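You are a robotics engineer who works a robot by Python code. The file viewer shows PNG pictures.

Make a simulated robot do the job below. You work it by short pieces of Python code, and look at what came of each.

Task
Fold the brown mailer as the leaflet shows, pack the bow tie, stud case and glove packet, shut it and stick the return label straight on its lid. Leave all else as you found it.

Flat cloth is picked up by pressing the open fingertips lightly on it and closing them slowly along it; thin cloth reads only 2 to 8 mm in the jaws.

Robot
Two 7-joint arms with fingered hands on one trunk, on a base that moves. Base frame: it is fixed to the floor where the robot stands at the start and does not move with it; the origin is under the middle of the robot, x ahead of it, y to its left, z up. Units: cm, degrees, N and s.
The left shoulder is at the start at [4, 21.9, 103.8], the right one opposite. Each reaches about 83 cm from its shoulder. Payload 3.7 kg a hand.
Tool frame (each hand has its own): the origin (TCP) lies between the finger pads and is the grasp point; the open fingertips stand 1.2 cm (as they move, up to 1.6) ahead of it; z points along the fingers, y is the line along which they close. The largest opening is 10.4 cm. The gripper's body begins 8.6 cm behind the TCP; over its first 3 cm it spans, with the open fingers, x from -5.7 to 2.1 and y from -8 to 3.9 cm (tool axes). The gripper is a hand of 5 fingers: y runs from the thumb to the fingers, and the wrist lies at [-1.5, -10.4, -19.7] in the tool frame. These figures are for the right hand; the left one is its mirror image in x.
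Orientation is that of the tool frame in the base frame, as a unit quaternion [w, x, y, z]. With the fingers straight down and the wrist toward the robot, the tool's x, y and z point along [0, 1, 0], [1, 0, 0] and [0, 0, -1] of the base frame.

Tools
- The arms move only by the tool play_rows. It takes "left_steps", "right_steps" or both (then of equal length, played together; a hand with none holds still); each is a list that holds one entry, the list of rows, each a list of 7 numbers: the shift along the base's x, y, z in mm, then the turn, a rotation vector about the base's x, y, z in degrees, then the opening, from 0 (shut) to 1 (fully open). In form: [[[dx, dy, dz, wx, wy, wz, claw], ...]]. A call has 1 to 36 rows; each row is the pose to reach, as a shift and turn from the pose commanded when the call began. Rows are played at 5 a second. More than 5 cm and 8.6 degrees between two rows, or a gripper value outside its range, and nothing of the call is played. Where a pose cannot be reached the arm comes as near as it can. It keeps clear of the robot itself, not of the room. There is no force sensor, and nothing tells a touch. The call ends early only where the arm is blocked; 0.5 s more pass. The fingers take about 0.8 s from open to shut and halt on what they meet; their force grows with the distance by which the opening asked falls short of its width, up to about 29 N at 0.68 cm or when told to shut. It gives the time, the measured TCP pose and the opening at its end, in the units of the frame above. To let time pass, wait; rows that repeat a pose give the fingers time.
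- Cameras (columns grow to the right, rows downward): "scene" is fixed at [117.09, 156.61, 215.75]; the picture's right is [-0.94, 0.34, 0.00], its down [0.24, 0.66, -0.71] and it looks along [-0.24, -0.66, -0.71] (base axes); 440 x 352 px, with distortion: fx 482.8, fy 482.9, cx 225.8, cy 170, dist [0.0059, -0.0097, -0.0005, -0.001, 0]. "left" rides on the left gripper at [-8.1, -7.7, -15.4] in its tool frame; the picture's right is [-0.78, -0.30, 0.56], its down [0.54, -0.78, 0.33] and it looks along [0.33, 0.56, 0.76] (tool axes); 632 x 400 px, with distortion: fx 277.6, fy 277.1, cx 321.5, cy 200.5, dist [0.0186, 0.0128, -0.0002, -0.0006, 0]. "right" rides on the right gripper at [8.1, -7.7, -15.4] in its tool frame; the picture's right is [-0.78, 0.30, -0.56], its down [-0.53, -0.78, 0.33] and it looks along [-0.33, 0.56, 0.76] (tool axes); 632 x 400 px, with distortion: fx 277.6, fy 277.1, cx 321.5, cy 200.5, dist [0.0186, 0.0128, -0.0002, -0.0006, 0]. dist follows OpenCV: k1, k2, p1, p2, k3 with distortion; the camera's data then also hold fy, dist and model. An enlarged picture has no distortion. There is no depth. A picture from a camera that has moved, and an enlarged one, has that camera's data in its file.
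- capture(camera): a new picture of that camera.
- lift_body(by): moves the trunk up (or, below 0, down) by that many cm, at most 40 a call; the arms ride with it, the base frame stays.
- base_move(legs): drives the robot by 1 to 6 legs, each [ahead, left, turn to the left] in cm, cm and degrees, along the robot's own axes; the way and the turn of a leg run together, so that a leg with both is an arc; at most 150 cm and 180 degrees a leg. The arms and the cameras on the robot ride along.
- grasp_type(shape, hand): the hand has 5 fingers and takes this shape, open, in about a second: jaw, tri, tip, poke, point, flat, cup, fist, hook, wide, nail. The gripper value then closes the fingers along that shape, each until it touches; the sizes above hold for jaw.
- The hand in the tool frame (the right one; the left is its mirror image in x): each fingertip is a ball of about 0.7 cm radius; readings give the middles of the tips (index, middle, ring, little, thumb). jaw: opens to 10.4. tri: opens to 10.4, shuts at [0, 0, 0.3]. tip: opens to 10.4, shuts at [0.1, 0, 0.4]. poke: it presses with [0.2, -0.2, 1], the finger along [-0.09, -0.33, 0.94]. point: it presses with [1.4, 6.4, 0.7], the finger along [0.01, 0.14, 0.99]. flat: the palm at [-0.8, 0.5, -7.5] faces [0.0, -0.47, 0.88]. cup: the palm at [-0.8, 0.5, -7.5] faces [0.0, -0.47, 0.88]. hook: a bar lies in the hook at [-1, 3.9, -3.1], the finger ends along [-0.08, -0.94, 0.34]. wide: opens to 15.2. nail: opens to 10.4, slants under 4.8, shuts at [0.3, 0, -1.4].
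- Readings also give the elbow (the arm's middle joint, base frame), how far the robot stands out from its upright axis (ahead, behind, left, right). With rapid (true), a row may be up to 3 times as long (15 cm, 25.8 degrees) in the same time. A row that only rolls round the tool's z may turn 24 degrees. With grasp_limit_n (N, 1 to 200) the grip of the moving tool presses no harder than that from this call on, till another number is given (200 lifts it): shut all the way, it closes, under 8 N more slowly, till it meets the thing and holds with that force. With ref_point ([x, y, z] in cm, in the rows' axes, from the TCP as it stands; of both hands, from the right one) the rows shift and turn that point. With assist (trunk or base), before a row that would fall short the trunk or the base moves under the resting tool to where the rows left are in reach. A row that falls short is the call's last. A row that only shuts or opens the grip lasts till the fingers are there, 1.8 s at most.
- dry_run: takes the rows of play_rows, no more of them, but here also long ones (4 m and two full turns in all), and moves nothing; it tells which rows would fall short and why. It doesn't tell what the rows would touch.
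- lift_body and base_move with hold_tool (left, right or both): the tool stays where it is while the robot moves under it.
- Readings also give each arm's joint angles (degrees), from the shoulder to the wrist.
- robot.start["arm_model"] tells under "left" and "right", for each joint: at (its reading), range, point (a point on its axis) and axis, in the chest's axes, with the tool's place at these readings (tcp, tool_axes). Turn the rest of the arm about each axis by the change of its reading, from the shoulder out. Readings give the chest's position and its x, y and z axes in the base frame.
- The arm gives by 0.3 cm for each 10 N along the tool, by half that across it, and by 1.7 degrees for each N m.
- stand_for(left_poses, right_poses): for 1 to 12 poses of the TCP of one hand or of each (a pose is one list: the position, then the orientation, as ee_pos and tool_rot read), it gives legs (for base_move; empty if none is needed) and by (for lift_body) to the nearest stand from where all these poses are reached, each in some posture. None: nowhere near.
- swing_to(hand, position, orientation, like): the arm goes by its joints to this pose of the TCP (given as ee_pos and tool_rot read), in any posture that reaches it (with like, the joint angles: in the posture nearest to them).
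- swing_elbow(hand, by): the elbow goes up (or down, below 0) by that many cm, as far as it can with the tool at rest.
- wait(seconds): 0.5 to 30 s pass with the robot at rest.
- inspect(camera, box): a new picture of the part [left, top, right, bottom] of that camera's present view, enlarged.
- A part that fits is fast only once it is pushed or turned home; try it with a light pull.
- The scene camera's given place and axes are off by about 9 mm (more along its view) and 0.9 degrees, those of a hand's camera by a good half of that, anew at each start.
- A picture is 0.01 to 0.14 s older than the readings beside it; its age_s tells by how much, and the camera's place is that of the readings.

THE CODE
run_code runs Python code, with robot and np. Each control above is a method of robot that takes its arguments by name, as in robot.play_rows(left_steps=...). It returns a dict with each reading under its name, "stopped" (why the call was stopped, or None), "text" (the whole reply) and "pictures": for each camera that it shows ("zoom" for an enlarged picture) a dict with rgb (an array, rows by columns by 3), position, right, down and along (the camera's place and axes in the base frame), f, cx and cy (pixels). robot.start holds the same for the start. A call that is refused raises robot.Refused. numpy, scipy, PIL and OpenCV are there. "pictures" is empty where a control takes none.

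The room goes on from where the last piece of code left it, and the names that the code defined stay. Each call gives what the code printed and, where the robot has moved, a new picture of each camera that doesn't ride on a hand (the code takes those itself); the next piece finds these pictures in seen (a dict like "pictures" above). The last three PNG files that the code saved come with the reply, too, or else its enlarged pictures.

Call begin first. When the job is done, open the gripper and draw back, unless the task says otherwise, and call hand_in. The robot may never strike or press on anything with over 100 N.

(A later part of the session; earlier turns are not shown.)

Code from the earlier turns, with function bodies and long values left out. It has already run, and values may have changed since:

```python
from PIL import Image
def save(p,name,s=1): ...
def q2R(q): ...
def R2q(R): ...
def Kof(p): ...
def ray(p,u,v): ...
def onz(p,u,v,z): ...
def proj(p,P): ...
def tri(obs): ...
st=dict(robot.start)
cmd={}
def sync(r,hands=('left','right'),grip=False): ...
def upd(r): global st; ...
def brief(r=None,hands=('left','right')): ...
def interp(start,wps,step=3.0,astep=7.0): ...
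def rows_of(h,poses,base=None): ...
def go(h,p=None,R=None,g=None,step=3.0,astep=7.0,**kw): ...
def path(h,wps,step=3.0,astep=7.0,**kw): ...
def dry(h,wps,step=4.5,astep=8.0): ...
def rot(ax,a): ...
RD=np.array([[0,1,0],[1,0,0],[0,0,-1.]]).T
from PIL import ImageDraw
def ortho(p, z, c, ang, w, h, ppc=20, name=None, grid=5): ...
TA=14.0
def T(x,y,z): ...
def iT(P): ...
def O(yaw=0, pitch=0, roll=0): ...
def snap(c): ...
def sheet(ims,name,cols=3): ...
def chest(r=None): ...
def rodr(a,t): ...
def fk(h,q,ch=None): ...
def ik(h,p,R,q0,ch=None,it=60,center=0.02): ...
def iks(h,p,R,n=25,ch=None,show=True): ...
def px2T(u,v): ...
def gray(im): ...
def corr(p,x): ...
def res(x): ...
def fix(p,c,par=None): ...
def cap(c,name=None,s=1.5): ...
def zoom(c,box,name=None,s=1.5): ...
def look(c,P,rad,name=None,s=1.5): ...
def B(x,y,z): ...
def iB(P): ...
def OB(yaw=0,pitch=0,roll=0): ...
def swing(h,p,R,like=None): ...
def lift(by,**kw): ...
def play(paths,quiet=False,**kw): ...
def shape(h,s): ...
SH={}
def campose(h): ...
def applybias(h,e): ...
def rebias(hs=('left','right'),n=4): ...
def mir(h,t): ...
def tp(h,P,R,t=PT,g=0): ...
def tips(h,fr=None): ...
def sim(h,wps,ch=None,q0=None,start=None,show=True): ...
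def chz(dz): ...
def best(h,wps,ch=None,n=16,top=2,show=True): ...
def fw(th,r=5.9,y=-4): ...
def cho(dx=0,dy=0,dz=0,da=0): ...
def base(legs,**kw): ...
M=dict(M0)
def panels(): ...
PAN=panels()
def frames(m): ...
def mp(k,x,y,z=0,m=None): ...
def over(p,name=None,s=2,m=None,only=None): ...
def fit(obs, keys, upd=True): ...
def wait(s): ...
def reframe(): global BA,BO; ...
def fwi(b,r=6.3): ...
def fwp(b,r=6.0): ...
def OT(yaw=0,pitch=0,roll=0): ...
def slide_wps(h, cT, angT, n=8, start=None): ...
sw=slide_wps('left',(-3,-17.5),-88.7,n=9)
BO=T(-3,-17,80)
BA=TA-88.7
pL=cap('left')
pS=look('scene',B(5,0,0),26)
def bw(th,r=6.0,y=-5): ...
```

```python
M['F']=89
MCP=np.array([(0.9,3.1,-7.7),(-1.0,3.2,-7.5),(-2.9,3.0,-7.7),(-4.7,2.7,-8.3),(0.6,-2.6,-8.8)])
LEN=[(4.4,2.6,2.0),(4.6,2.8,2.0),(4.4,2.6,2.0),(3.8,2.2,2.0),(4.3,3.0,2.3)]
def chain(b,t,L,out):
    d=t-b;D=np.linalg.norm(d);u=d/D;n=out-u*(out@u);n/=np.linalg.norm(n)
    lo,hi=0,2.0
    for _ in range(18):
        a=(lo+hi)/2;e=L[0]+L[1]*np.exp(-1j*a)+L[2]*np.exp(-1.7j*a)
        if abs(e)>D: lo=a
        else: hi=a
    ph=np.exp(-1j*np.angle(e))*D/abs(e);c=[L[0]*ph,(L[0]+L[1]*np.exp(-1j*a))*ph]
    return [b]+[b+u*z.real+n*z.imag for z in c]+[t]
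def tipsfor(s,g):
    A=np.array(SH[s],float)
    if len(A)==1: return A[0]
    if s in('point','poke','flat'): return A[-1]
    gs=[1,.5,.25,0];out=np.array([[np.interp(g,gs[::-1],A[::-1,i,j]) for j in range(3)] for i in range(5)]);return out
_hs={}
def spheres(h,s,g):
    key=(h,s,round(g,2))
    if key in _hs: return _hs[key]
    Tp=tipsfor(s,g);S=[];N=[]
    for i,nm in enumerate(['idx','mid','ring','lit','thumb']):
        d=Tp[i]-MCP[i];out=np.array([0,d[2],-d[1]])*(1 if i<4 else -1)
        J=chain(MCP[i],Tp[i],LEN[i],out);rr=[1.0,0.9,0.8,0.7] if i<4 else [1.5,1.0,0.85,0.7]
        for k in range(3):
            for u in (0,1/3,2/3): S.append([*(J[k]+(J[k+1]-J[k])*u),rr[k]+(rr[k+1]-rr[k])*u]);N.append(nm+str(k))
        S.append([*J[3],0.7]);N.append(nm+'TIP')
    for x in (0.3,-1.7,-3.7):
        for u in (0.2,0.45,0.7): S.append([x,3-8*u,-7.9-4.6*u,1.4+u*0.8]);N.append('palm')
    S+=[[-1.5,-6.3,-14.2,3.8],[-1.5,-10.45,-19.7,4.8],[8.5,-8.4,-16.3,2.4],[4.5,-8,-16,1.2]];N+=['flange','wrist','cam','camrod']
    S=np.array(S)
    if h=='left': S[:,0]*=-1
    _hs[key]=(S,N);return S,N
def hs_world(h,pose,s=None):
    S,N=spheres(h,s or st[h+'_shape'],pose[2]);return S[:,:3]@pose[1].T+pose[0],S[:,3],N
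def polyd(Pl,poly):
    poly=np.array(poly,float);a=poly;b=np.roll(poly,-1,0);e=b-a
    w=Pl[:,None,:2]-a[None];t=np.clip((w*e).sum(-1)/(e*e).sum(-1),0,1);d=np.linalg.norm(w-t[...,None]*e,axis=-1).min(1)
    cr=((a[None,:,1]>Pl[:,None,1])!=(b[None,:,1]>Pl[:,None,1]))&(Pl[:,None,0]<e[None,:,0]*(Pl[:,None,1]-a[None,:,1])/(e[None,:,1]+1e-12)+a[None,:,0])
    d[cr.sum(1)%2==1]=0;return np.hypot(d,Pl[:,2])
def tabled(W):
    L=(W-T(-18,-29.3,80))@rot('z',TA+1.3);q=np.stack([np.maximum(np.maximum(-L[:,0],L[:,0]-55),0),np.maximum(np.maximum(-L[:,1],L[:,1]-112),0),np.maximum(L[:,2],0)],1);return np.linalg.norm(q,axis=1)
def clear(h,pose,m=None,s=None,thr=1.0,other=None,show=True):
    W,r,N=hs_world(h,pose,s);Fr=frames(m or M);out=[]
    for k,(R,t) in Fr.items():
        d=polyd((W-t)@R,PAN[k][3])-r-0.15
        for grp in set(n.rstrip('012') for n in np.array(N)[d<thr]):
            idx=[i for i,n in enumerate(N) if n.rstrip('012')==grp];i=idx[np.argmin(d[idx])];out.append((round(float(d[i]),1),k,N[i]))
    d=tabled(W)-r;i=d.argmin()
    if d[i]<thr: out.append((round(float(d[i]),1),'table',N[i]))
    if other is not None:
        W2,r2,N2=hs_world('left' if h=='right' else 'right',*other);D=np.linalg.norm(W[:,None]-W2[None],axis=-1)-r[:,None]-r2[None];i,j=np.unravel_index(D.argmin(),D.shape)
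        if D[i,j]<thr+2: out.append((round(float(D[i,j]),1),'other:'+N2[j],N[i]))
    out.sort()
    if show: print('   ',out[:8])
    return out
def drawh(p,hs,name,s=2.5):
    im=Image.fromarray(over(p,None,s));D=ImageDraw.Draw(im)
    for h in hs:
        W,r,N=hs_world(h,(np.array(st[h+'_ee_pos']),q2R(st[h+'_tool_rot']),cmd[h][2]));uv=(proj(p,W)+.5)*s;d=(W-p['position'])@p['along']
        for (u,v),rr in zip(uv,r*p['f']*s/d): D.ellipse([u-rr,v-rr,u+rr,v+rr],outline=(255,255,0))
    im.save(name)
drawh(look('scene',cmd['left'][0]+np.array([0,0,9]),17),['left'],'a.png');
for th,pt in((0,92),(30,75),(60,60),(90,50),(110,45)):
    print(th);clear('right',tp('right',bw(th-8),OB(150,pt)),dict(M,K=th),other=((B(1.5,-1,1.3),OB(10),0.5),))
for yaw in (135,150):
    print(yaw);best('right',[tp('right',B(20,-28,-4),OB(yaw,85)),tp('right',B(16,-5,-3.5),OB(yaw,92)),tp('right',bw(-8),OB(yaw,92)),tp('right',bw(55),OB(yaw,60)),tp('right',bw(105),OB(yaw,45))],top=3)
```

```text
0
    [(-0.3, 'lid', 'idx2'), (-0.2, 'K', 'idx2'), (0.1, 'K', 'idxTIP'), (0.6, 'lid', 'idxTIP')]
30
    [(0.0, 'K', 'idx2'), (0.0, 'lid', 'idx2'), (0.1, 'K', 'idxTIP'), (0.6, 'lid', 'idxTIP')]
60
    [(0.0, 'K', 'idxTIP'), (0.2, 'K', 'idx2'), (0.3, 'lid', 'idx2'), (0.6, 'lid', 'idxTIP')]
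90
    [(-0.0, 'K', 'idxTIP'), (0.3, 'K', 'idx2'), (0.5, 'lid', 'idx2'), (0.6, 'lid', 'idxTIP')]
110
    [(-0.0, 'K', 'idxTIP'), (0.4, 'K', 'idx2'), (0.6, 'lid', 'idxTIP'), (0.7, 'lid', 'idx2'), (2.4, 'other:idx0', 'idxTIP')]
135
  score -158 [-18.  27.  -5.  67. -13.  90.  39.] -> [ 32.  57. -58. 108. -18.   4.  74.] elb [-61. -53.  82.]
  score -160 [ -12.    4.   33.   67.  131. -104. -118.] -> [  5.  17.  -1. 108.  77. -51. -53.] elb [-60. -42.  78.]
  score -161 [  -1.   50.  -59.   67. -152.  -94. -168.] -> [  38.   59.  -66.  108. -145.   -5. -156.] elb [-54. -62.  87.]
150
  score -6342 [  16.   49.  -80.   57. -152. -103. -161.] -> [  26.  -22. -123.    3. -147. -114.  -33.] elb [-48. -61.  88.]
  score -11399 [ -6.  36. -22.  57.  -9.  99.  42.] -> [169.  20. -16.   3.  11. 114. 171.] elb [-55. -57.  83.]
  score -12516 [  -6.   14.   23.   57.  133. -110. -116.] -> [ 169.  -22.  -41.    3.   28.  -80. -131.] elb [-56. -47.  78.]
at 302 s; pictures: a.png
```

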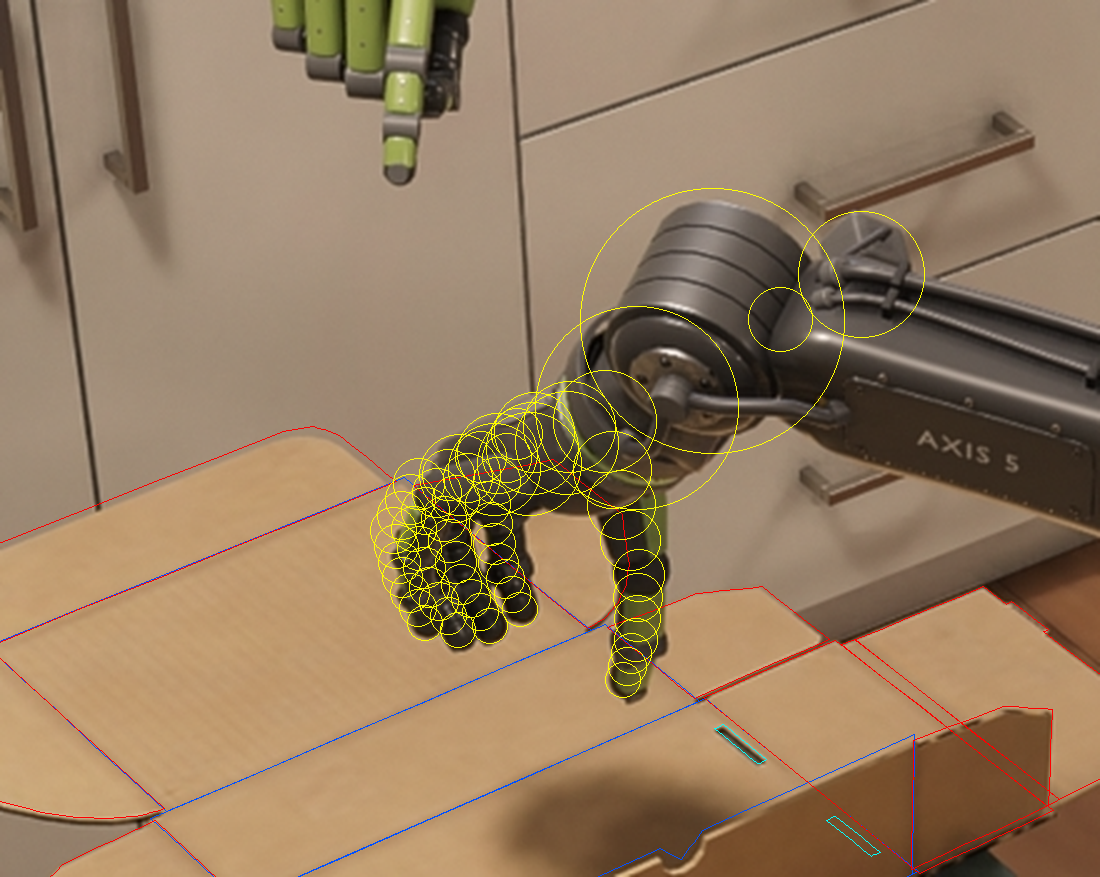

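```python
def bw(th,r=6.2,y=-7):
    t=np.radians(th);return B(7.55+r*np.cos(t),y,0.15+r*np.sin(t))
for dz in (0,-6):
  for yaw in (110,125):
    print(dz,yaw);w=[tp('right',B(20,-24,-4),OB(yaw,70)),tp('right',B(16,-7,-3.5),OB(yaw,90)),tp('right',bw(-8),OB(yaw,90)),tp('right',bw(55),OB(yaw+15,65)),tp('right',bw(105),OB(150,45))]
    best('right',w,chz(dz),top=3)
for th,yaw,pt in((0,125,90),(30,132,78),(60,140,65),(90,150,50),(110,150,45)):
    print(th);clear('right',tp('right',bw(th-8),OB(yaw,pt)),dict(M,K=th),other=((B(1.5,-1,1.3),OB(10),0.5),))
```

```text
0 110
  score 30 [-34.   9.  16.  94. -29.  59.  43.] -> [ 39.  57. -61.  98. -24.  27.  81.] elb [-70. -44.  82.]
  score 8 [ -25.  -10.   37.   94.  124.  -74. -120.] -> [ 12.  23.  -4.  98.  95. -62. -64.] elb [-66. -34.  80.]
  score -3040 [164. 123. 128.  94.  52.  71. -17.] -> [169. 127. 146. 115. -63.  36. 120.] elb [-58. -64.  91.]
0 125
  score 26 [-27.  17.  15.  86. -33.  69.  53.] -> [ 31.  53. -48.  98. -38.  30.  92.] elb [-67. -49.  81.]
  score 17 [ -19.   -0.   36.   86.  122.  -84. -112.] -> [ 12.  21.  -1.  98.  92. -65. -64.] elb [-63. -40.  78.]
  score 1 [ -19.   54.  -37.   86. -153.  -66. -171.] -> [  74.   59. -108.   98. -148.  -28. -143.] elb [-59. -64.  90.]
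-6 110
  score 28 [-38.   6.  20. 108. -35.  53.  53.] -> [ 50.  62. -67. 105. -23.  23.  89.] elb [-72. -43.  77.]
  score 8 [ -30.  -10.   35.  108.  124.  -67. -111.] -> [ 17.  28.  -5. 105.  94. -60. -53.] elb [-69. -34.  75.]
  score -61 [ -43.   37.   -4.  108. -163.  -47. -171.] -> [  85.   62. -112.  105. -149.  -24. -135.] elb [-70. -58.  83.]
-6 125
  score 34 [-31.  15.  21. 101. -39.  64.  65.] -> [ 38.  58. -51. 105. -42.  27. 104.] elb [-69. -47.  76.]
  score 15 [ -23.   -1.   37.  101.  122.  -78. -102.] -> [ 16.  25.  -3. 105.  92. -64. -53.] elb [-65. -39.  73.]
  score 2 [ -31.   59.  -22.  101. -152.  -59. -170.] -> [  86.   62. -113.  105. -149.  -25. -136.] elb [-62. -65.  87.]
0
    [(-0.3, 'K', 'idx2'), (-0.3, 'lid', 'idx2'), (0.1, 'K', 'idxTIP'), (0.1, 'dR', 'idx1'), (0.5, 'lid', 'idxTIP')]
30
    [(0.0, 'K', 'idx2'), (-0.0, 'lid', 'idx2'), (0.1, 'K', 'idxTIP'), (0.5, 'lid', 'idxTIP'), (0.9, 'dR', 'idx1')]
60
    [(0.1, 'K', 'idxTIP'), (0.2, 'K', 'idx2'), (0.3, 'lid', 'idx2'), (0.5, 'lid', 'idxTIP')]
90
    [(0.0, 'K', 'idxTIP'), (0.4, 'K', 'idx2'), (0.5, 'lid', 'idx2'), (0.5, 'lid', 'idxTIP')]
110
    [(-0.0, 'K', 'idxTIP'), (0.5, 'K', 'idx2'), (0.5, 'lid', 'idxTIP'), (0.6, 'lid', 'idx2')]
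at 302 s; pictures: none, as the robot has not moved
```

```python
path('left',[(B(1.5,-1,2.2),OB(10),0.5)],quiet=True);go('left',B(1.5,-1,0.95));print(tips('left'))
w=[tp('right',B(26,-26,14),OB(115,50)),tp('right',B(24,-26,-5),OB(115,70)),tp('right',B(20,-22,-4.5),OB(120,88)),tp('right',B(15.5,-7,-3.5),OB(122,90))]
arc=[tp('right',bw(a),OB(np.interp(a,[0,105],[122,150]),np.interp(a,[0,55,105],[90,68,45]))) for a in range(-20,111,10)]
dry('right',w+arc)
for x in w: clear('right',x)
```

```text
left [71.29, -14.28, 81.41] err [-0.02  0.17  0.46] rot [ 0.2 -0.4  0.2] gap 5.19 j [78.4, 17.9, -86.0, 70.0, 96.8, -53.0, -30.4] elb [43.08, 11.93, 103.82]
[[ 4.58 -0.97  1.03]
 [ 4.44  0.7   0.98]
 [ 4.25  2.26  1.48]
 [ 4.04  3.83  2.66]
 [-2.03 -1.58  1.11]]
every row is in reach
right fingertips at the last pose, as now bent (base frame): [[66.8, -20.1, 85.9], [67.3, -29.3, 85.0], [68.6, -30.2, 85.2], [69.7, -30.7, 85.6], [65.6, -24.0, 85.6]]
    []
    []
    []
    []
at 304 s; pictures: scene
```

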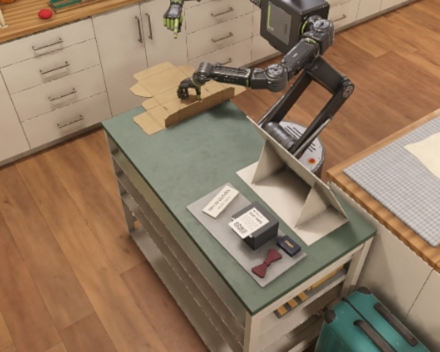

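```python
path('right',w);print(tips('right')[0])
path('right',arc[:6],step=1,astep=4);print(iB(st['left_ee_pos']))
path('right',arc[6:10],step=1,astep=4);print(iB(st['left_ee_pos']))
M['K']=76
over(look('scene',B(5,0,8),26),'a.png',2.5);over(cap('left'),'l.png',1.5);
```

```text
right [71.15, -30.67, 70.26] err [ 0.21 -0.16  0.06] rot [ 0. -0. -0.] gap 9.59 j [34.2, 25.9, -94.8, 35.3, 65.0, 95.6, 9.7] elb [44.88, -52.96, 84.72]
[15.68 -6.92 -3.5 ]
right [69.38, -29.08, 77.05] err [-0.18 -0.08 -0.04] rot [-0.  -0.1 -0.2] gap 9.59 j [46.9, 48.2, -102.5, 76.8, 63.9, 72.9, -0.1] elb [47.43, -62.99, 93.33]
[ 1.42 -1.05  1.54]
right [68.57, -27.55, 80.46] err [ 0.3  -0.15 -0.  ] rot [ 0.3  0.  -0.4] gap 0.0 j [62.1, 58.2, -107.6, 92.5, 56.0, 48.7, 10.3] elb [48.1, -66.42, 100.2]
[ 1.28 -0.95  1.45]
at 318 s; pictures: scene, a.png, l.png
```

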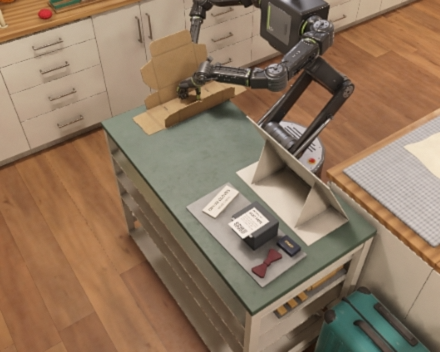

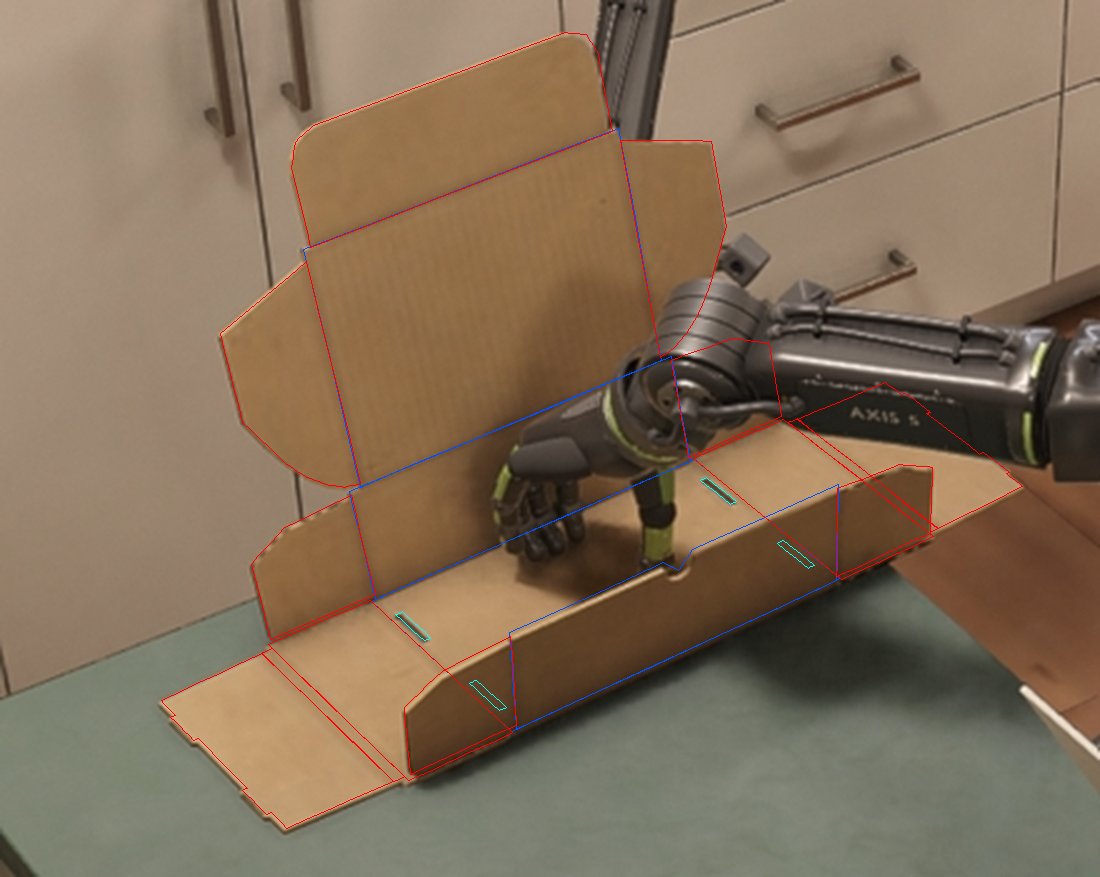

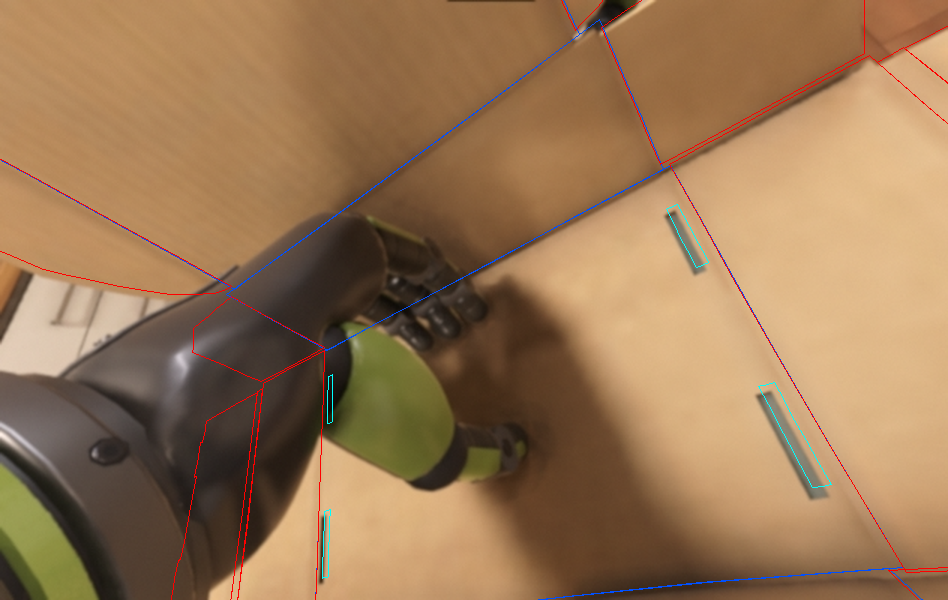

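```python
def bwp(a): return tp('right',bw(a,6.0),OB(np.interp(a,[0,105],[122,150]),np.interp(a,[0,55,105],[90,68,45])))
path('right',[bwp(a) for a in (60,50,40,32)],step=1,quiet=True)
H=(B(-2.2,-1,0.95),OB(10),0.5)
clear('left',H,dict(M,K=115),thr=2)
path('left',[(B(1.5,-1,2.2),None,None),(B(-2.2,-1,2.2),None,None),H],step=1.5)
path('right',[bwp(a) for a in (40,50,60,70,80,90,100,107)],step=1,astep=4);print(iB(st['left_ee_pos']))
p1=look('scene',B(5,0,8),26);wait(7)
path('right',[bwp(a) for a in (100,90,80,70,60)],step=1,quiet=True)
p2=look('scene',B(5,0,8),26)
over(p1,'a.png',2.5,dict(M,K=112));over(p2,'b.png',2.5,dict(M,K=90));
```

```text
[(-0.6, 'base', 'idxTIP'), (-0.5, 'base', 'midTIP'), (-0.5, 'base', 'thumbTIP'), (-0.2, 'table', 'idxTIP'), (-0.1, 'base', 'mid2'), (-0.0, 'base', 'idx2'), (0.0, 'base', 'ringTIP'), (0.2, 'base', 'thumb2')]
left [70.23, -10.99, 81.47] err [ 0.05 -0.06  0.52] rot [-0.1 -0.4  0.3] gap 5.08 j [78.5, 23.6, -86.0, 74.1, 98.6, -53.3, -32.2] elb [41.88, 14.89, 103.44]
right [67.26, -25.03, 81.47] err [-0.06 -0.01  0.04] rot [0.1 0.1 0. ] gap 0.0 j [80.3, 57.2, -117.8, 97.6, 41.7, 31.5, 29.6] elb [50.51, -65.91, 105.32]
[-2.15 -0.94  1.45]
at 333 s; pictures: scene, a.png, b.png
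```

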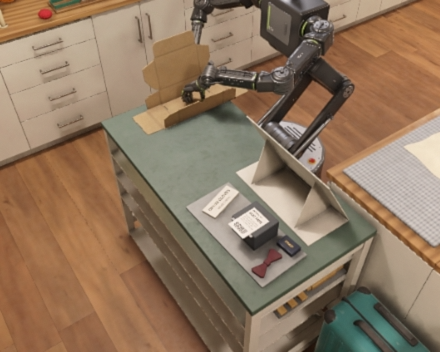

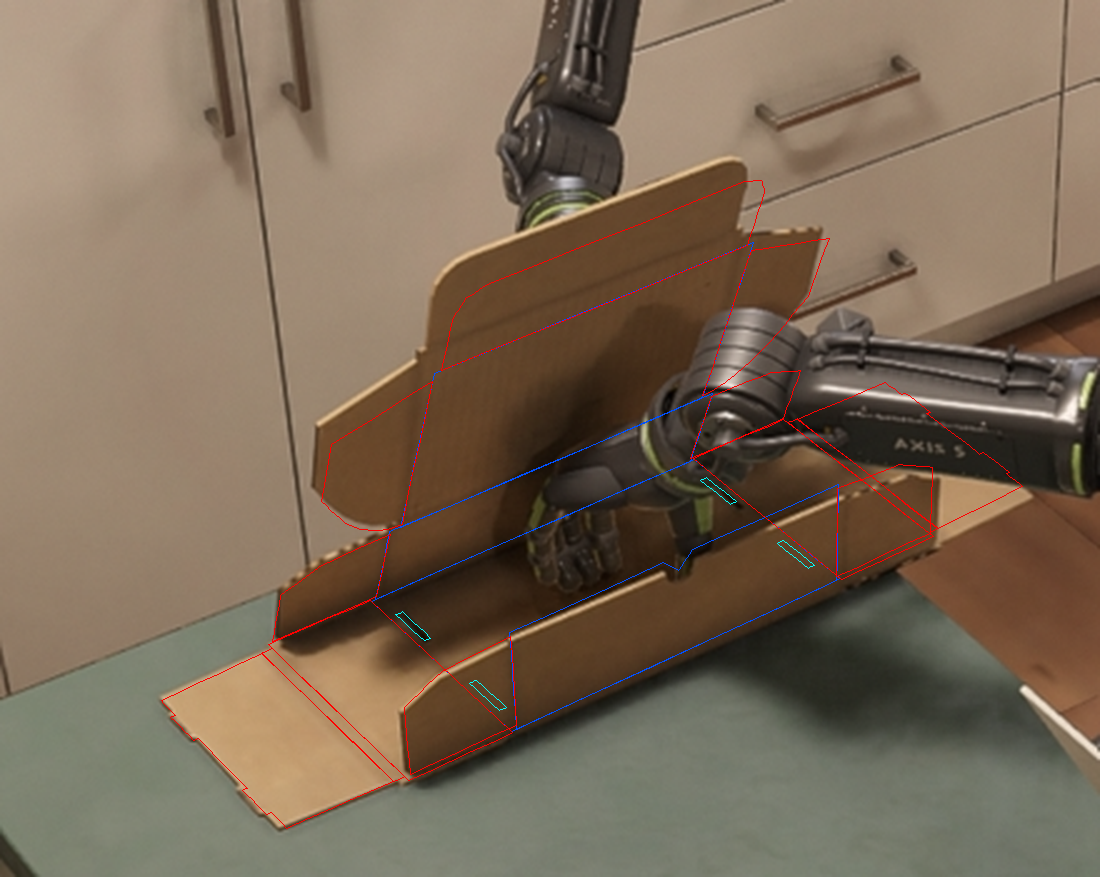

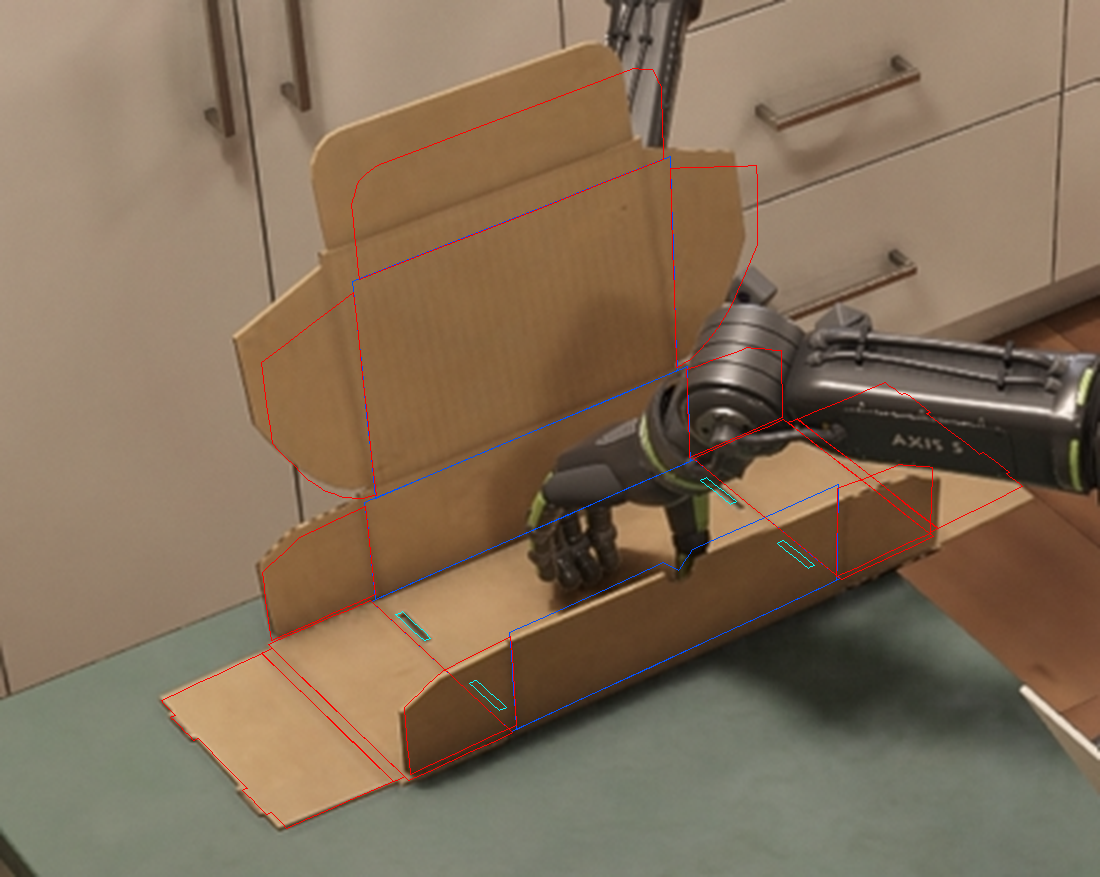

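```python
base_obs=lambda p:[(p,2.5,412,626,'base',4,11.15),(p,2.5,161,698,'iL',6.95,26.5),(p,2.5,283,828,'iL',-6.95,26.5),(p,2.5,1031,499,'iR',-6.95,-26.5),(p,2.5,510,636,'F',-14.7,11.55)]
fit(base_obs(p2)+[(p2,2.5,321,253,'lid',29.35,10.8),(p2,2.5,640,139,'lid',29.35,-10.8),(p2,2.5,234,336,'dL',26.5,17),(p2,2.5,258,565,'eKL',12.8,18.7)],['x','y','yaw','K','F'])
fit([(p1,2.5,419,351,'lid',29.35,10.8),(p1,2.5,316,424,'dL',26.5,17),(p1,2.5,823,229,'dR',26.5,-17)],['K'],False)
reframe()
path('right',[bwp(a) for a in (70,80,90,100,108,113)],step=1,astep=4)
p1=look('scene',B(5,0,8),26);wait(7)
path('right',[bwp(a) for a in (100,90,80,70,60)],step=1,quiet=True)
p2=look('scene',B(5,0,8),26)
over(p2,'b.png',2.5,dict(M,K=90));
```

```text
{'x': -0.47, 'y': 0.04, 'yaw': -1.49, 'K': 79.22, 'F': 87.79} res [ 4.  1.  0. -0. -2. -1.  1. -2. -1.  1. -1.  2.  1. -2. -0.  2. -2. -0.]
{'K': 107.36} res [-0.  1.  1. -0.  0. -2.]
B at T [ -2.52 -17.16  80.  ] ang -87.67804315866749
right [67.07, -23.99, 81.34] err [ 0.33 -0.11  0.12] rot [ 0.   0.2 -0.4] gap 0.0 j [77.4, 56.8, -114.5, 99.9, 46.3, 27.7, 24.4] elb [50.3, -65.7, 104.1]
at 344 s; pictures: scene, b.png
```

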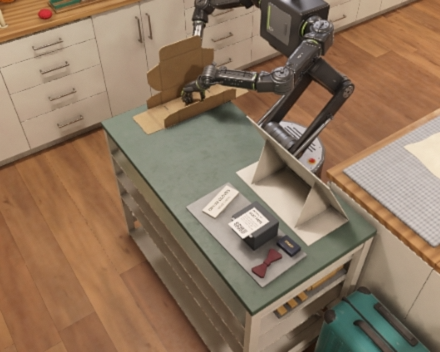

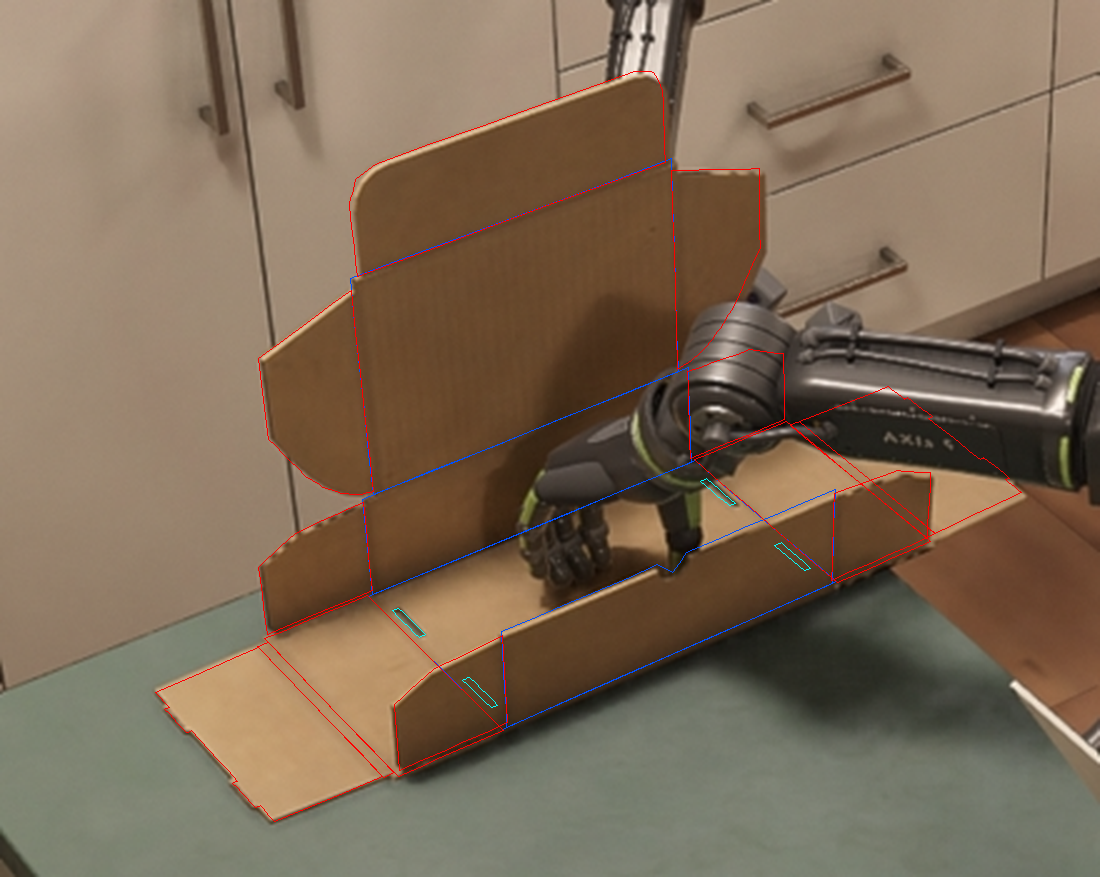

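```python
M['K']=90.5
path('right',[tp('right',B(20,-14,8),OB(140,55)),tp('right',B(32,-24,14),OB(120,40))],quiet=True)
path('left',[(B(-2.2,-1,11),OB(10),0.5),(B(-7.55,3,12),OB(0),0.4)],quiet=True);rebias('left',2)
go('left',B(-7.6,3,5.0),step=2,quiet=True);go('left',g=0,grasp_limit_n=18);print(tips('left'))
go('left',cmd['left'][0]+np.array([0,0,0.2]),quiet=True)
sw=slide_wps('left',(-3,-11),-60,n=3)
path('left',sw,step=1,astep=3);BO=T(-3,-11,80);BA=TA-60
sw=slide_wps('left',(-11,-13),1.3,n=6);dry('left',sw)
path('left',sw,step=1,astep=3);BO=T(-11,-13,80);BA=TA+1.3
pS=look('scene',B(0,0,8),30);over(pS,'a.png',2.5);pL=cap('left');over(pL,'l.png',1.5);
```

```text
bias left [-0.03  0.07 -0.01  0.03 -0.23  0.59]
left [72.35, -3.9, 85.21] err [-0.1   0.22  0.21] rot [ 0.  -0.  -0.1] gap 0.0 j [80.4, 21.9, -79.1, 55.7, 109.6, -70.0, -59.7] elb [42.15, 14.26, 105.27]
[[-7.47  2.06  4.73]
 [-7.42  4.12  4.89]
 [-7.52  5.77  5.3 ]
 [-7.8   7.15  6.54]
 [-8.62  2.86  4.86]]
left [66.72, 1.12, 85.22] err [ 0.09 -0.03  0.02] rot [ 0.2 -0.  -0.5] gap 0.0 j [81.1, 43.6, -84.9, 88.5, 94.6, -53.2, -19.1] elb [34.24, 22.91, 105.91]
every row is in reach
left fingertips at the last pose, as now bent (base frame): [[54.9, -9.6, 84.8], [54.4, -8.2, 85.0], [53.8, -6.6, 85.2], [53.4, -5.3, 86.5], [53.5, -9.5, 84.9]]
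left [54.46, -9.43, 85.33] err [ 0.11 -0.04  0.13] rot [ 0.   0.1 -0.5] gap 0.0 j [79.5, 31.3, -89.0, 129.8, 43.5, -97.9, 96.3] elb [38.77, 18.13, 104.28]
at 364 s; pictures: scene, a.png, l.png
```

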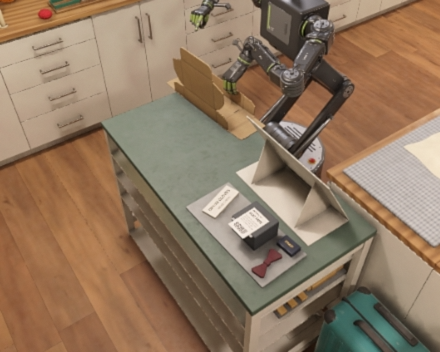

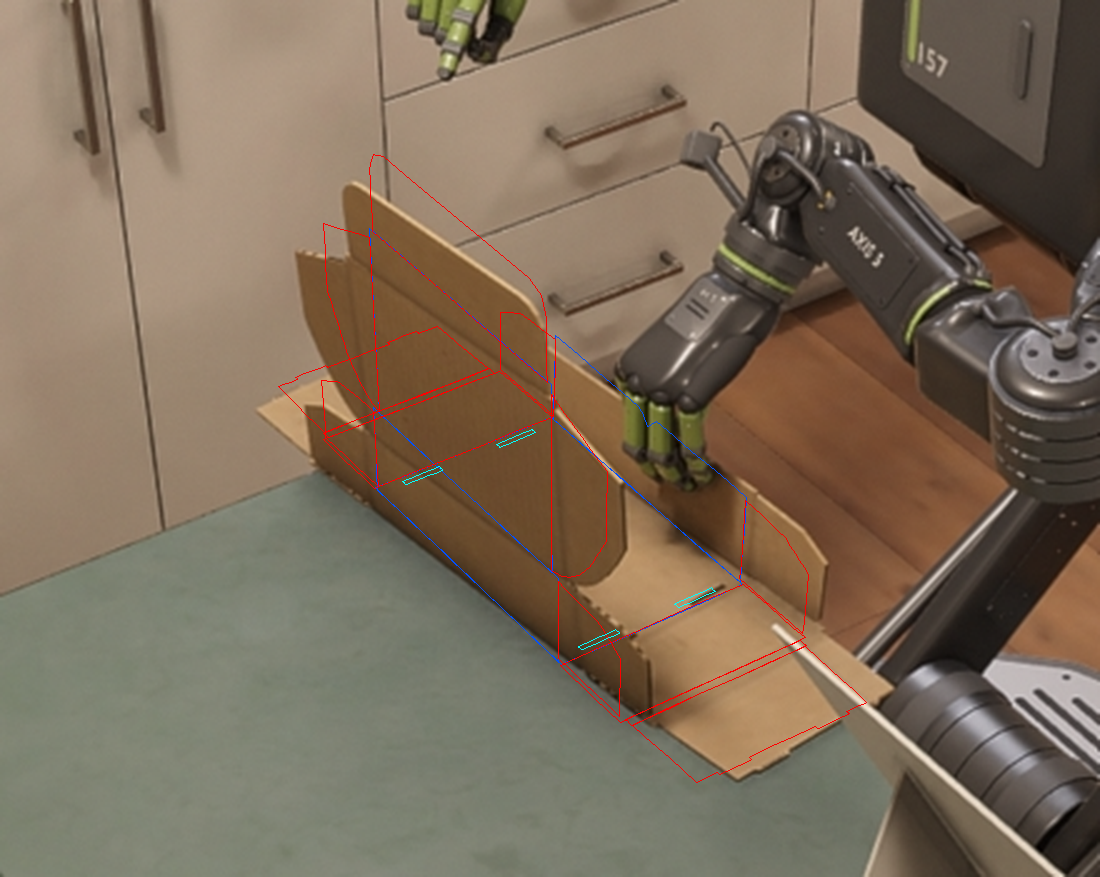

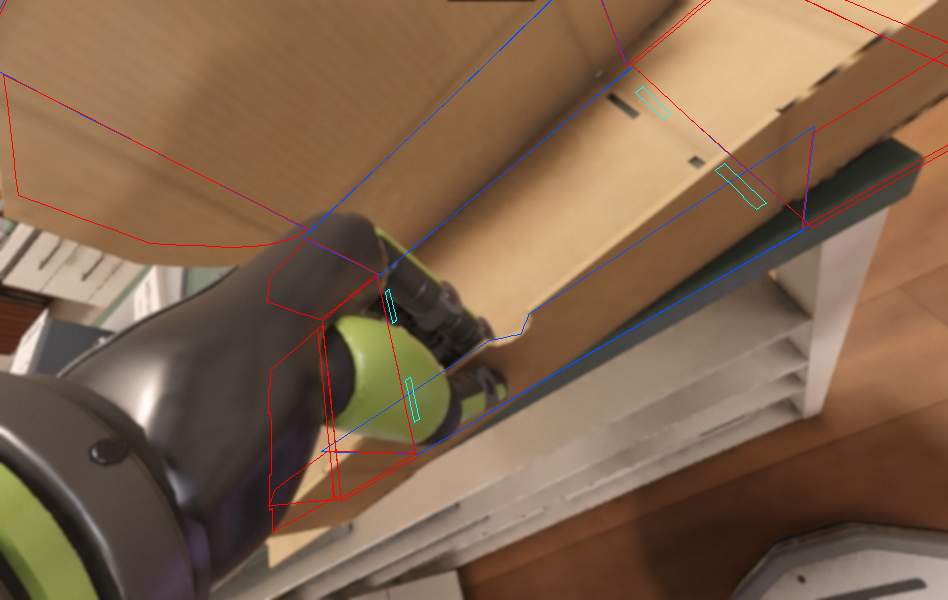

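```python
go('left',g=0.45,quiet=True)
go('left',cmd['left'][0]+np.array([0,0,9.]),quiet=True)
pS=look('scene',B(0,0,8),30)
fit([(pS,2.5,297,251,'dR',26.5,-17),(pS,2.5,624,485,'dL',26.5,17),(pS,2.5,257,410,'iR',6.95,-26.5),(pS,2.5,739,779,'iL',6.95,26.5),(pS,2.5,706,594,'base',-4,11.15),(pS,2.5,827,565,'eFL',-12.8,18.7),(pS,2.5,307,406,'eKR',12.8,-18.7),(pS,2.5,650,660,'eKL',12.8,18.7),(pL,1.5,623,105,'base',4,-11.15),(pL,1.5,530,315,'F',-14.7,-1)],['x','y','yaw','K','F'])
reframe()
base([[-5,2,5]]);rebias()
pS=look('scene',B(0,0,8),30);over(pS,'a.png',2.5);pL=cap('left');over(pL,'l.png',1.5);brief()
```

```text
{'x': 0.23, 'y': 0.77, 'yaw': 5.68, 'K': 86.57, 'F': 84.96} res [-1. -1.  0. -1. -1. -1. -0.  0.  2.  2.  2. -1. -2. -3. -0.  3.  0.  1. -0. -1.]
B at T [-10.79 -12.22  80.  ] ang 6.977820181721629
None [11.89, -23.76, 18.7] T: [-63.7  -14.72 109.49] [46.3, 38.5, 42.7, 56.3]
bias left [ 0.06  0.14 -0.12 -0.03  0.16  0.09]
bias right [ 0.22 -0.05 -0.16  0.04  0.1   0.04]
left [47.47, -5.7, 94.33] err [-0.06 -0.01 -0.04] rot [-0.  0. -0.] gap 4.74 j [91.4, 30.8, -81.1, 129.8, 60.1, -102.1, 94.7] elb [30.56, 20.5, 110.42]
right [52.49, -50.55, 89.82] err [0.14 0.02 0.  ] rot [ 0. -0.  0.] gap 9.62 j [59.7, 122.4, -100.4, 125.5, 30.1, 35.3, 38.8] elb [18.75, -74.52, 117.0]
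at 371 s; pictures: scene, a.png, l.png
```

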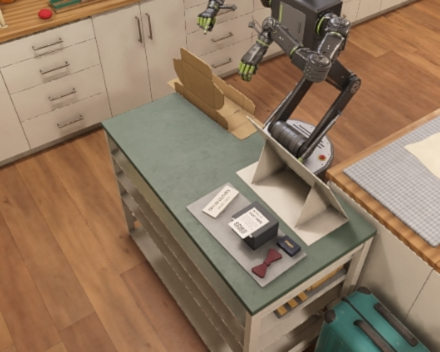

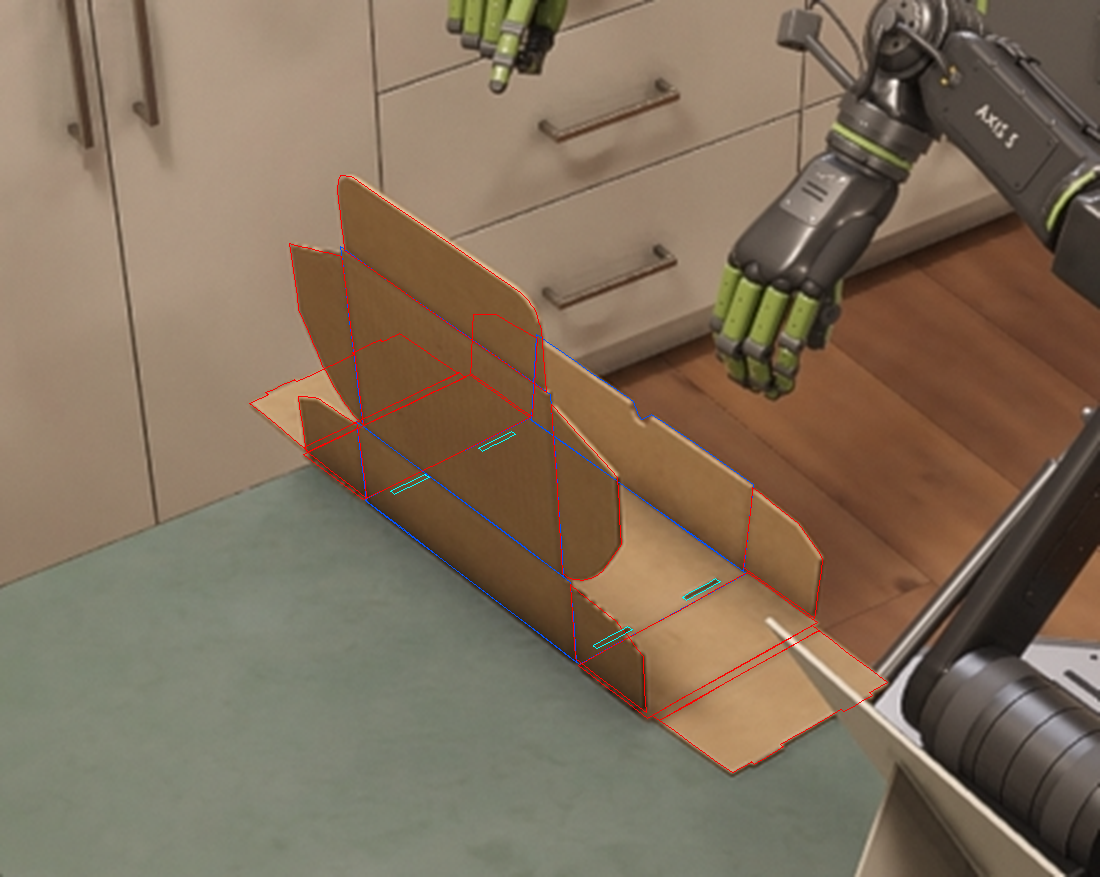

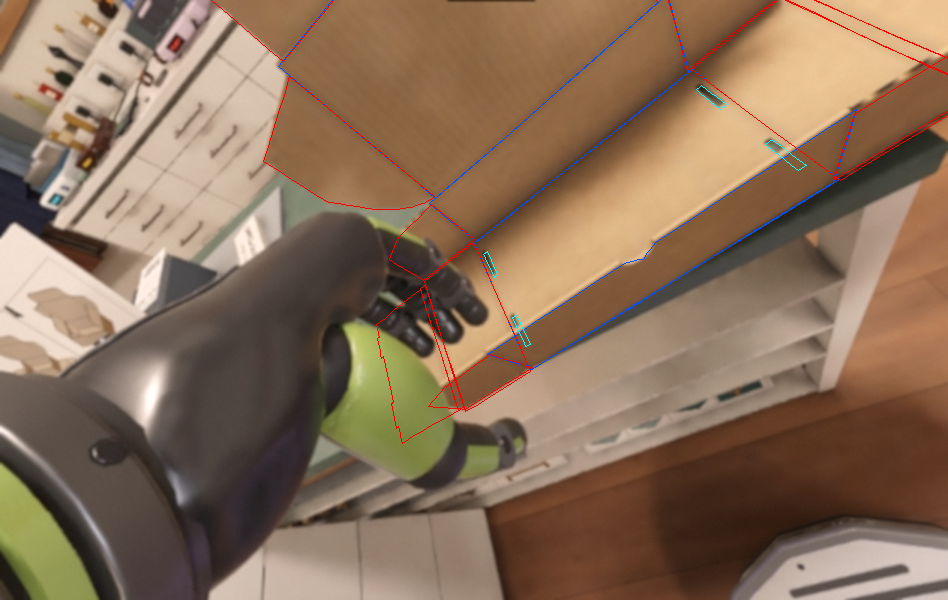

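```python
SG={'left':1,'right':-1}
def OH(h,yaw,pitch=0,roll=0):
    # yaw>0 turns the hand inward, roll>0 swings the fingers inward; mirrored for the left
    s=-SG[h];return rot('z',BA)@rot('z',s*yaw)@rot('y',-pitch)@rot('x',s*roll)@RD
def earp(h,which,a,r=5.6,z=4.6,yaw=None,pitch=35):
    s=SG[h];t=np.radians(a);sx=-1 if which=='F' else 1
    P=B(sx*(7.7-r*np.sin(t)),s*(11.5+r*np.cos(t)),z)
    if yaw is None: yaw=np.interp(a,[-25,110],[50,90]) if which=='F' else np.interp(a,[-25,110],[105,90])
    return tp(h,P,OH(h,yaw,pitch))
def holdp(h,y=0,x=-0.5,z=0.55,yaw=80,pitch=5): return tp(h,B(x,y,z),OH(h,yaw,pitch))
for h,o in(('right','left'),('left','right')):
    n='R' if h=='right' else 'L';Hp=holdp(o,y=-SG[h]*0.5);m=dict(M)
    if h=='left': m.update(eFR=90,eKR=90)
    print(h,'holder');clear(o,Hp,m,'point',thr=1.2)
    for wh in 'KF':
        for a in(-20,20,60,90,115):
            m['e'+wh+n]=max(0,a+8);print(wh,a,end='');clear(h,earp(h,wh,a),m,'point',thr=0.8,other=(Hp,'point'))
        m['e'+wh+n]=90
for h in('right','left'):
    print(h);best(h,[earp(h,'K',-25),earp(h,'K',115),earp(h,'F',-25),earp(h,'F',115),holdp(h,z=12),holdp(h)],top=3)
```

```text
right holder
    [(-0.5, 'base', 'idxTIP'), (-0.2, 'table', 'idxTIP'), (0.1, 'base', 'idx2')]
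K -20    []
K 20    [(-0.1, 'eKR', 'idxTIP'), (-0.0, 'eKR', 'idx2')]
K 60    [(-0.1, 'eKR', 'idxTIP'), (0.1, 'eKR', 'idx2')]
K 90    [(-0.0, 'eKR', 'idxTIP'), (0.2, 'eKR', 'idx2')]
K 115    [(-0.0, 'eKR', 'idxTIP'), (0.2, 'eKR', 'idx2')]
F -20    []
F 20    [(-0.3, 'eFR', 'idxTIP'), (-0.1, 'eFR', 'idx2')]
F 60    [(-0.1, 'eFR', 'idxTIP'), (0.1, 'eFR', 'idx2')]
F 90    [(-0.0, 'eFR', 'idxTIP'), (0.2, 'eFR', 'idx2')]
F 115    [(0.1, 'eFR', 'idxTIP'), (0.3, 'eFR', 'idx2')]
left holder
    [(-0.5, 'base', 'idxTIP'), (-0.2, 'table', 'idxTIP'), (0.1, 'base', 'idx2'), (0.5, 'eFR', 'thumb0')]
K -20    []
K 20    [(-0.1, 'eKL', 'idxTIP'), (-0.0, 'eKL', 'idx2')]
K 60    [(-0.1, 'eKL', 'idxTIP'), (0.1, 'eKL', 'idx2')]
K 90    [(-0.0, 'eKL', 'idxTIP'), (0.2, 'eKL', 'idx2')]
K 115    [(-0.0, 'eKL', 'idxTIP'), (0.2, 'eKL', 'idx2')]
F -20    []
F 20    [(-0.3, 'eFL', 'idxTIP'), (-0.1, 'eFL', 'idx2')]
F 60    [(-0.1, 'eFL', 'idxTIP'), (0.1, 'eFL', 'idx2')]
F 90    [(-0.0, 'eFL', 'idxTIP'), (0.2, 'eFL', 'idx2')]
F 115    [(0.1, 'eFL', 'idxTIP'), (0.3, 'eFL', 'idx2')]
right
  none
left
  none
at 371 s; pictures: none, as the robot has not moved
```

```python
ch=cho(7,0,-3)
def seqs(h,y0,pt,r=5.8,z=4.4):
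    K=[earp(h,'K',a,r,z,np.interp(a,[-25,110],[y0,70]),pt) for a in (-25,0,30,60,90,115)]
    return K
for y0,pt in((90,20),(80,15),(70,10)):
    print(y0,pt);h='right'
    for a,p in zip((-25,0,30,60,90,115),seqs(h,y0,pt)): clear(h,p,dict(M,eKR=max(0,a+8)),'point',thr=0.8)
    for h in('right','left'): best(h,seqs(h,y0,pt)+[earp(h,'F',-25),earp(h,'F',115),holdp(h,z=12),holdp(h)],ch,top=2)
```

```text
90 20
    []
    [(-0.2, 'eKR', 'idx2'), (-0.1, 'eKR', 'idxTIP')]
    [(-0.1, 'eKR', 'idx2'), (-0.1, 'eKR', 'idxTIP')]
    [(0.0, 'eKR', 'idx2'), (-0.0, 'eKR', 'idxTIP')]
    [(-0.0, 'eKR', 'idxTIP'), (0.1, 'eKR', 'idx2')]
    [(0.0, 'eKR', 'idxTIP'), (0.1, 'eKR', 'idx2')]
  score 17 [ 70.  28. -43.  29. 106. -98. -94.] -> [ 57.  40. -58. 100.  90. -67. -35.] elb [-22. -47.  98.]
  score 17 [ 76.  31. -70.  29. -50.  92.  83.] -> [ 85.  45. -97. 100. -70.  44. 140.] elb [-22. -48. 100.]
  score 7 [ 60.  34. -41.  52. 108. -88. -80.] -> [  90.   40. -105.  102.  -75.   36.  154.] elb [-32.  27.  95.]
  score -1446 [ 95.  -4. 127.  52. 104. 105.  48.] -> [123. -22. 146. 107. 104.  72.  37.] elb [-23.  10. 108.]
80 15
    []
    [(-0.2, 'eKR', 'idx2'), (-0.1, 'eKR', 'idxTIP')]
    [(-0.1, 'eKR', 'idx2'), (-0.1, 'eKR', 'idxTIP')]
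    [(-0.0, 'eKR', 'idx2'), (-0.0, 'eKR', 'idxTIP')]
    [(0.0, 'eKR', 'idx2'), (0.0, 'eKR', 'idxTIP')]
    [(0.0, 'eKR', 'idxTIP'), (0.1, 'eKR', 'idx2')]
  score 17 [ 62.  38. -43.  55. 106. -86. -75.] -> [ 57.  40. -58. 100.  90. -67. -35.] elb [-26. -52.  96.]
  score 17 [ 63.  39. -46.  55. -72.  85. 105.] -> [ 84.  45. -96. 100. -71.  45. 141.] elb [-26. -53.  96.]
  score 7 [ 56.  41. -41.  69. 104. -78. -64.] -> [  95.   39. -111.  102.  -70.   32.  152.] elb [-35.  30.  94.]
  score -1449 [  99.  -12.  122.   70.  -72. -101. -133.] -> [ 123.  -22.  146.  107.  -76.  -72. -143.] elb [-23.   6. 110.]
70 10
    []
    [(-0.2, 'eKR', 'idx2'), (-0.1, 'eKR', 'idxTIP')]
    [(-0.2, 'eKR', 'idx2'), (-0.1, 'eKR', 'idxTIP')]
    [(-0.1, 'eKR', 'idx2'), (-0.0, 'eKR', 'idxTIP')]
    [(-0.1, 'eKR', 'idx2'), (0.0, 'eKR', 'idxTIP')]
    [(-0.0, 'eKR', 'idx2'), (0.0, 'eKR', 'idxTIP'), (0.7, 'dR', 'lit0')]
  score 17 [ 59.  45. -45.  70. 101. -77. -59.] -> [ 57.  41. -58. 100.  90. -67. -35.] elb [-28. -55.  96.]
  score 17 [ 83.  52. -90.  70. -50.  60. 113.] -> [ 86.  45. -99. 100. -69.  43. 140.] elb [-28. -58. 104.]
  score 7 [ 56.  47. -45.  82.  98. -70. -47.] -> [  96.   39. -113.  102.  -69.   31.  151.] elb [-37.  32.  95.]
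  score -306 [-62. 140.  29.  82.   6.  38.  86.] -> [  87.   41. -100.  102.  -78.   39.  155.] elb [-33.  29. 117.]
at 371 s; pictures: none, as the robot has not moved
```

```python
shape('left','point');go('left',g=0,quiet=True)
path('left',[tp('left',B(-12,8,16),OH('left',40,10))],quiet=True)
swing('right',*tp('right',B(-6,-32,20),OH('right',60,15))[:2],like=[60,60,-50,90,100,-70,-50])
base([[6,0,0]]);lift(-3);rebias()
Hp=holdp('left',y=0.5,z=0.55)
path('left',[holdp('left',y=0.5,z=12),holdp('left',y=0.5,z=2)]);go('left',*Hp);print(tips('left')[0],st['left_fingertips'][0])
K=seqs('right',80,15)
w=[tp('right',B(11,-24,6),OH('right',80,15)),K[0]];dry('right',w+K[1:])
```

```text
point [[-1.39, 6.63, -0.17], [1.02, -0.72, -5.46], [2.51, -1.12, -5.52], [3.72, -0.97, -6.06], [-1.88, 3.32, -2.62]] 0.01
right [68.68, -47.83, 98.42] err [-0.07 -0.11  0.05] rot [ 0.1  0.2 -0.1] gap 9.62 j [51.8, 72.7, -28.5, 80.2, 119.5, -84.4, -56.4] elb [40.96, -69.35, 104.5]
None [17.19, -22.57, 19.1] T: [-57.42 -14.07 109.48] [52.1, 38.2, 55.0, 60.0]
left [48.67, -0.99, 91.91] err [-0.22  0.03  0.14] rot [ 0.1 -0.1  0. ] gap 9.62 j [86.4, 60.5, -78.1, 143.7, 60.9, -64.2, 51.7] elb [21.73, 30.41, 106.11]
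right [74.46, -45.76, 95.31] err [-0.07 -0.22  0.04] rot [-0.  -0.1  0.1] gap 9.62 j [51.5, 72.6, -28.4, 80.2, 119.4, -84.3, -56.5] elb [46.97, -67.22, 101.64]
[17.46, -22.61, 106.49]
bias left [-0.16 -0.12  0.03  0.01 -0.06  0.  ]
bias right [-0.07 -0.08  0.03 -0.01 -0.13  0.1 ]
left [59.59, -2.94, 81.73] err [-0.21  0.15  0.28] rot [-0.   0.2  0. ] gap 9.62 j [76.2, 41.0, -82.5, 101.3, 95.4, -51.0, -23.9] elb [30.85, 25.61, 100.82]
left [59.58, -3.1, 80.26] err [-0.22 -0.01  0.26] rot [-0.2  0.2  0.1] gap 9.62 j [74.4, 40.9, -82.9, 100.9, 94.4, -49.6, -24.8] elb [30.91, 25.84, 99.87]
[-0.69  0.63  0.89] [-1.37, 6.25, -0.07]
every row is in reach
right fingertips at the last pose, as now bent (base frame): [[68.0, -17.2, 84.4], [70.5, -25.3, 88.1], [72.0, -25.7, 88.5], [73.2, -25.7, 89.1], [67.7, -20.9, 86.2]]
at 392 s; pictures: scene
```

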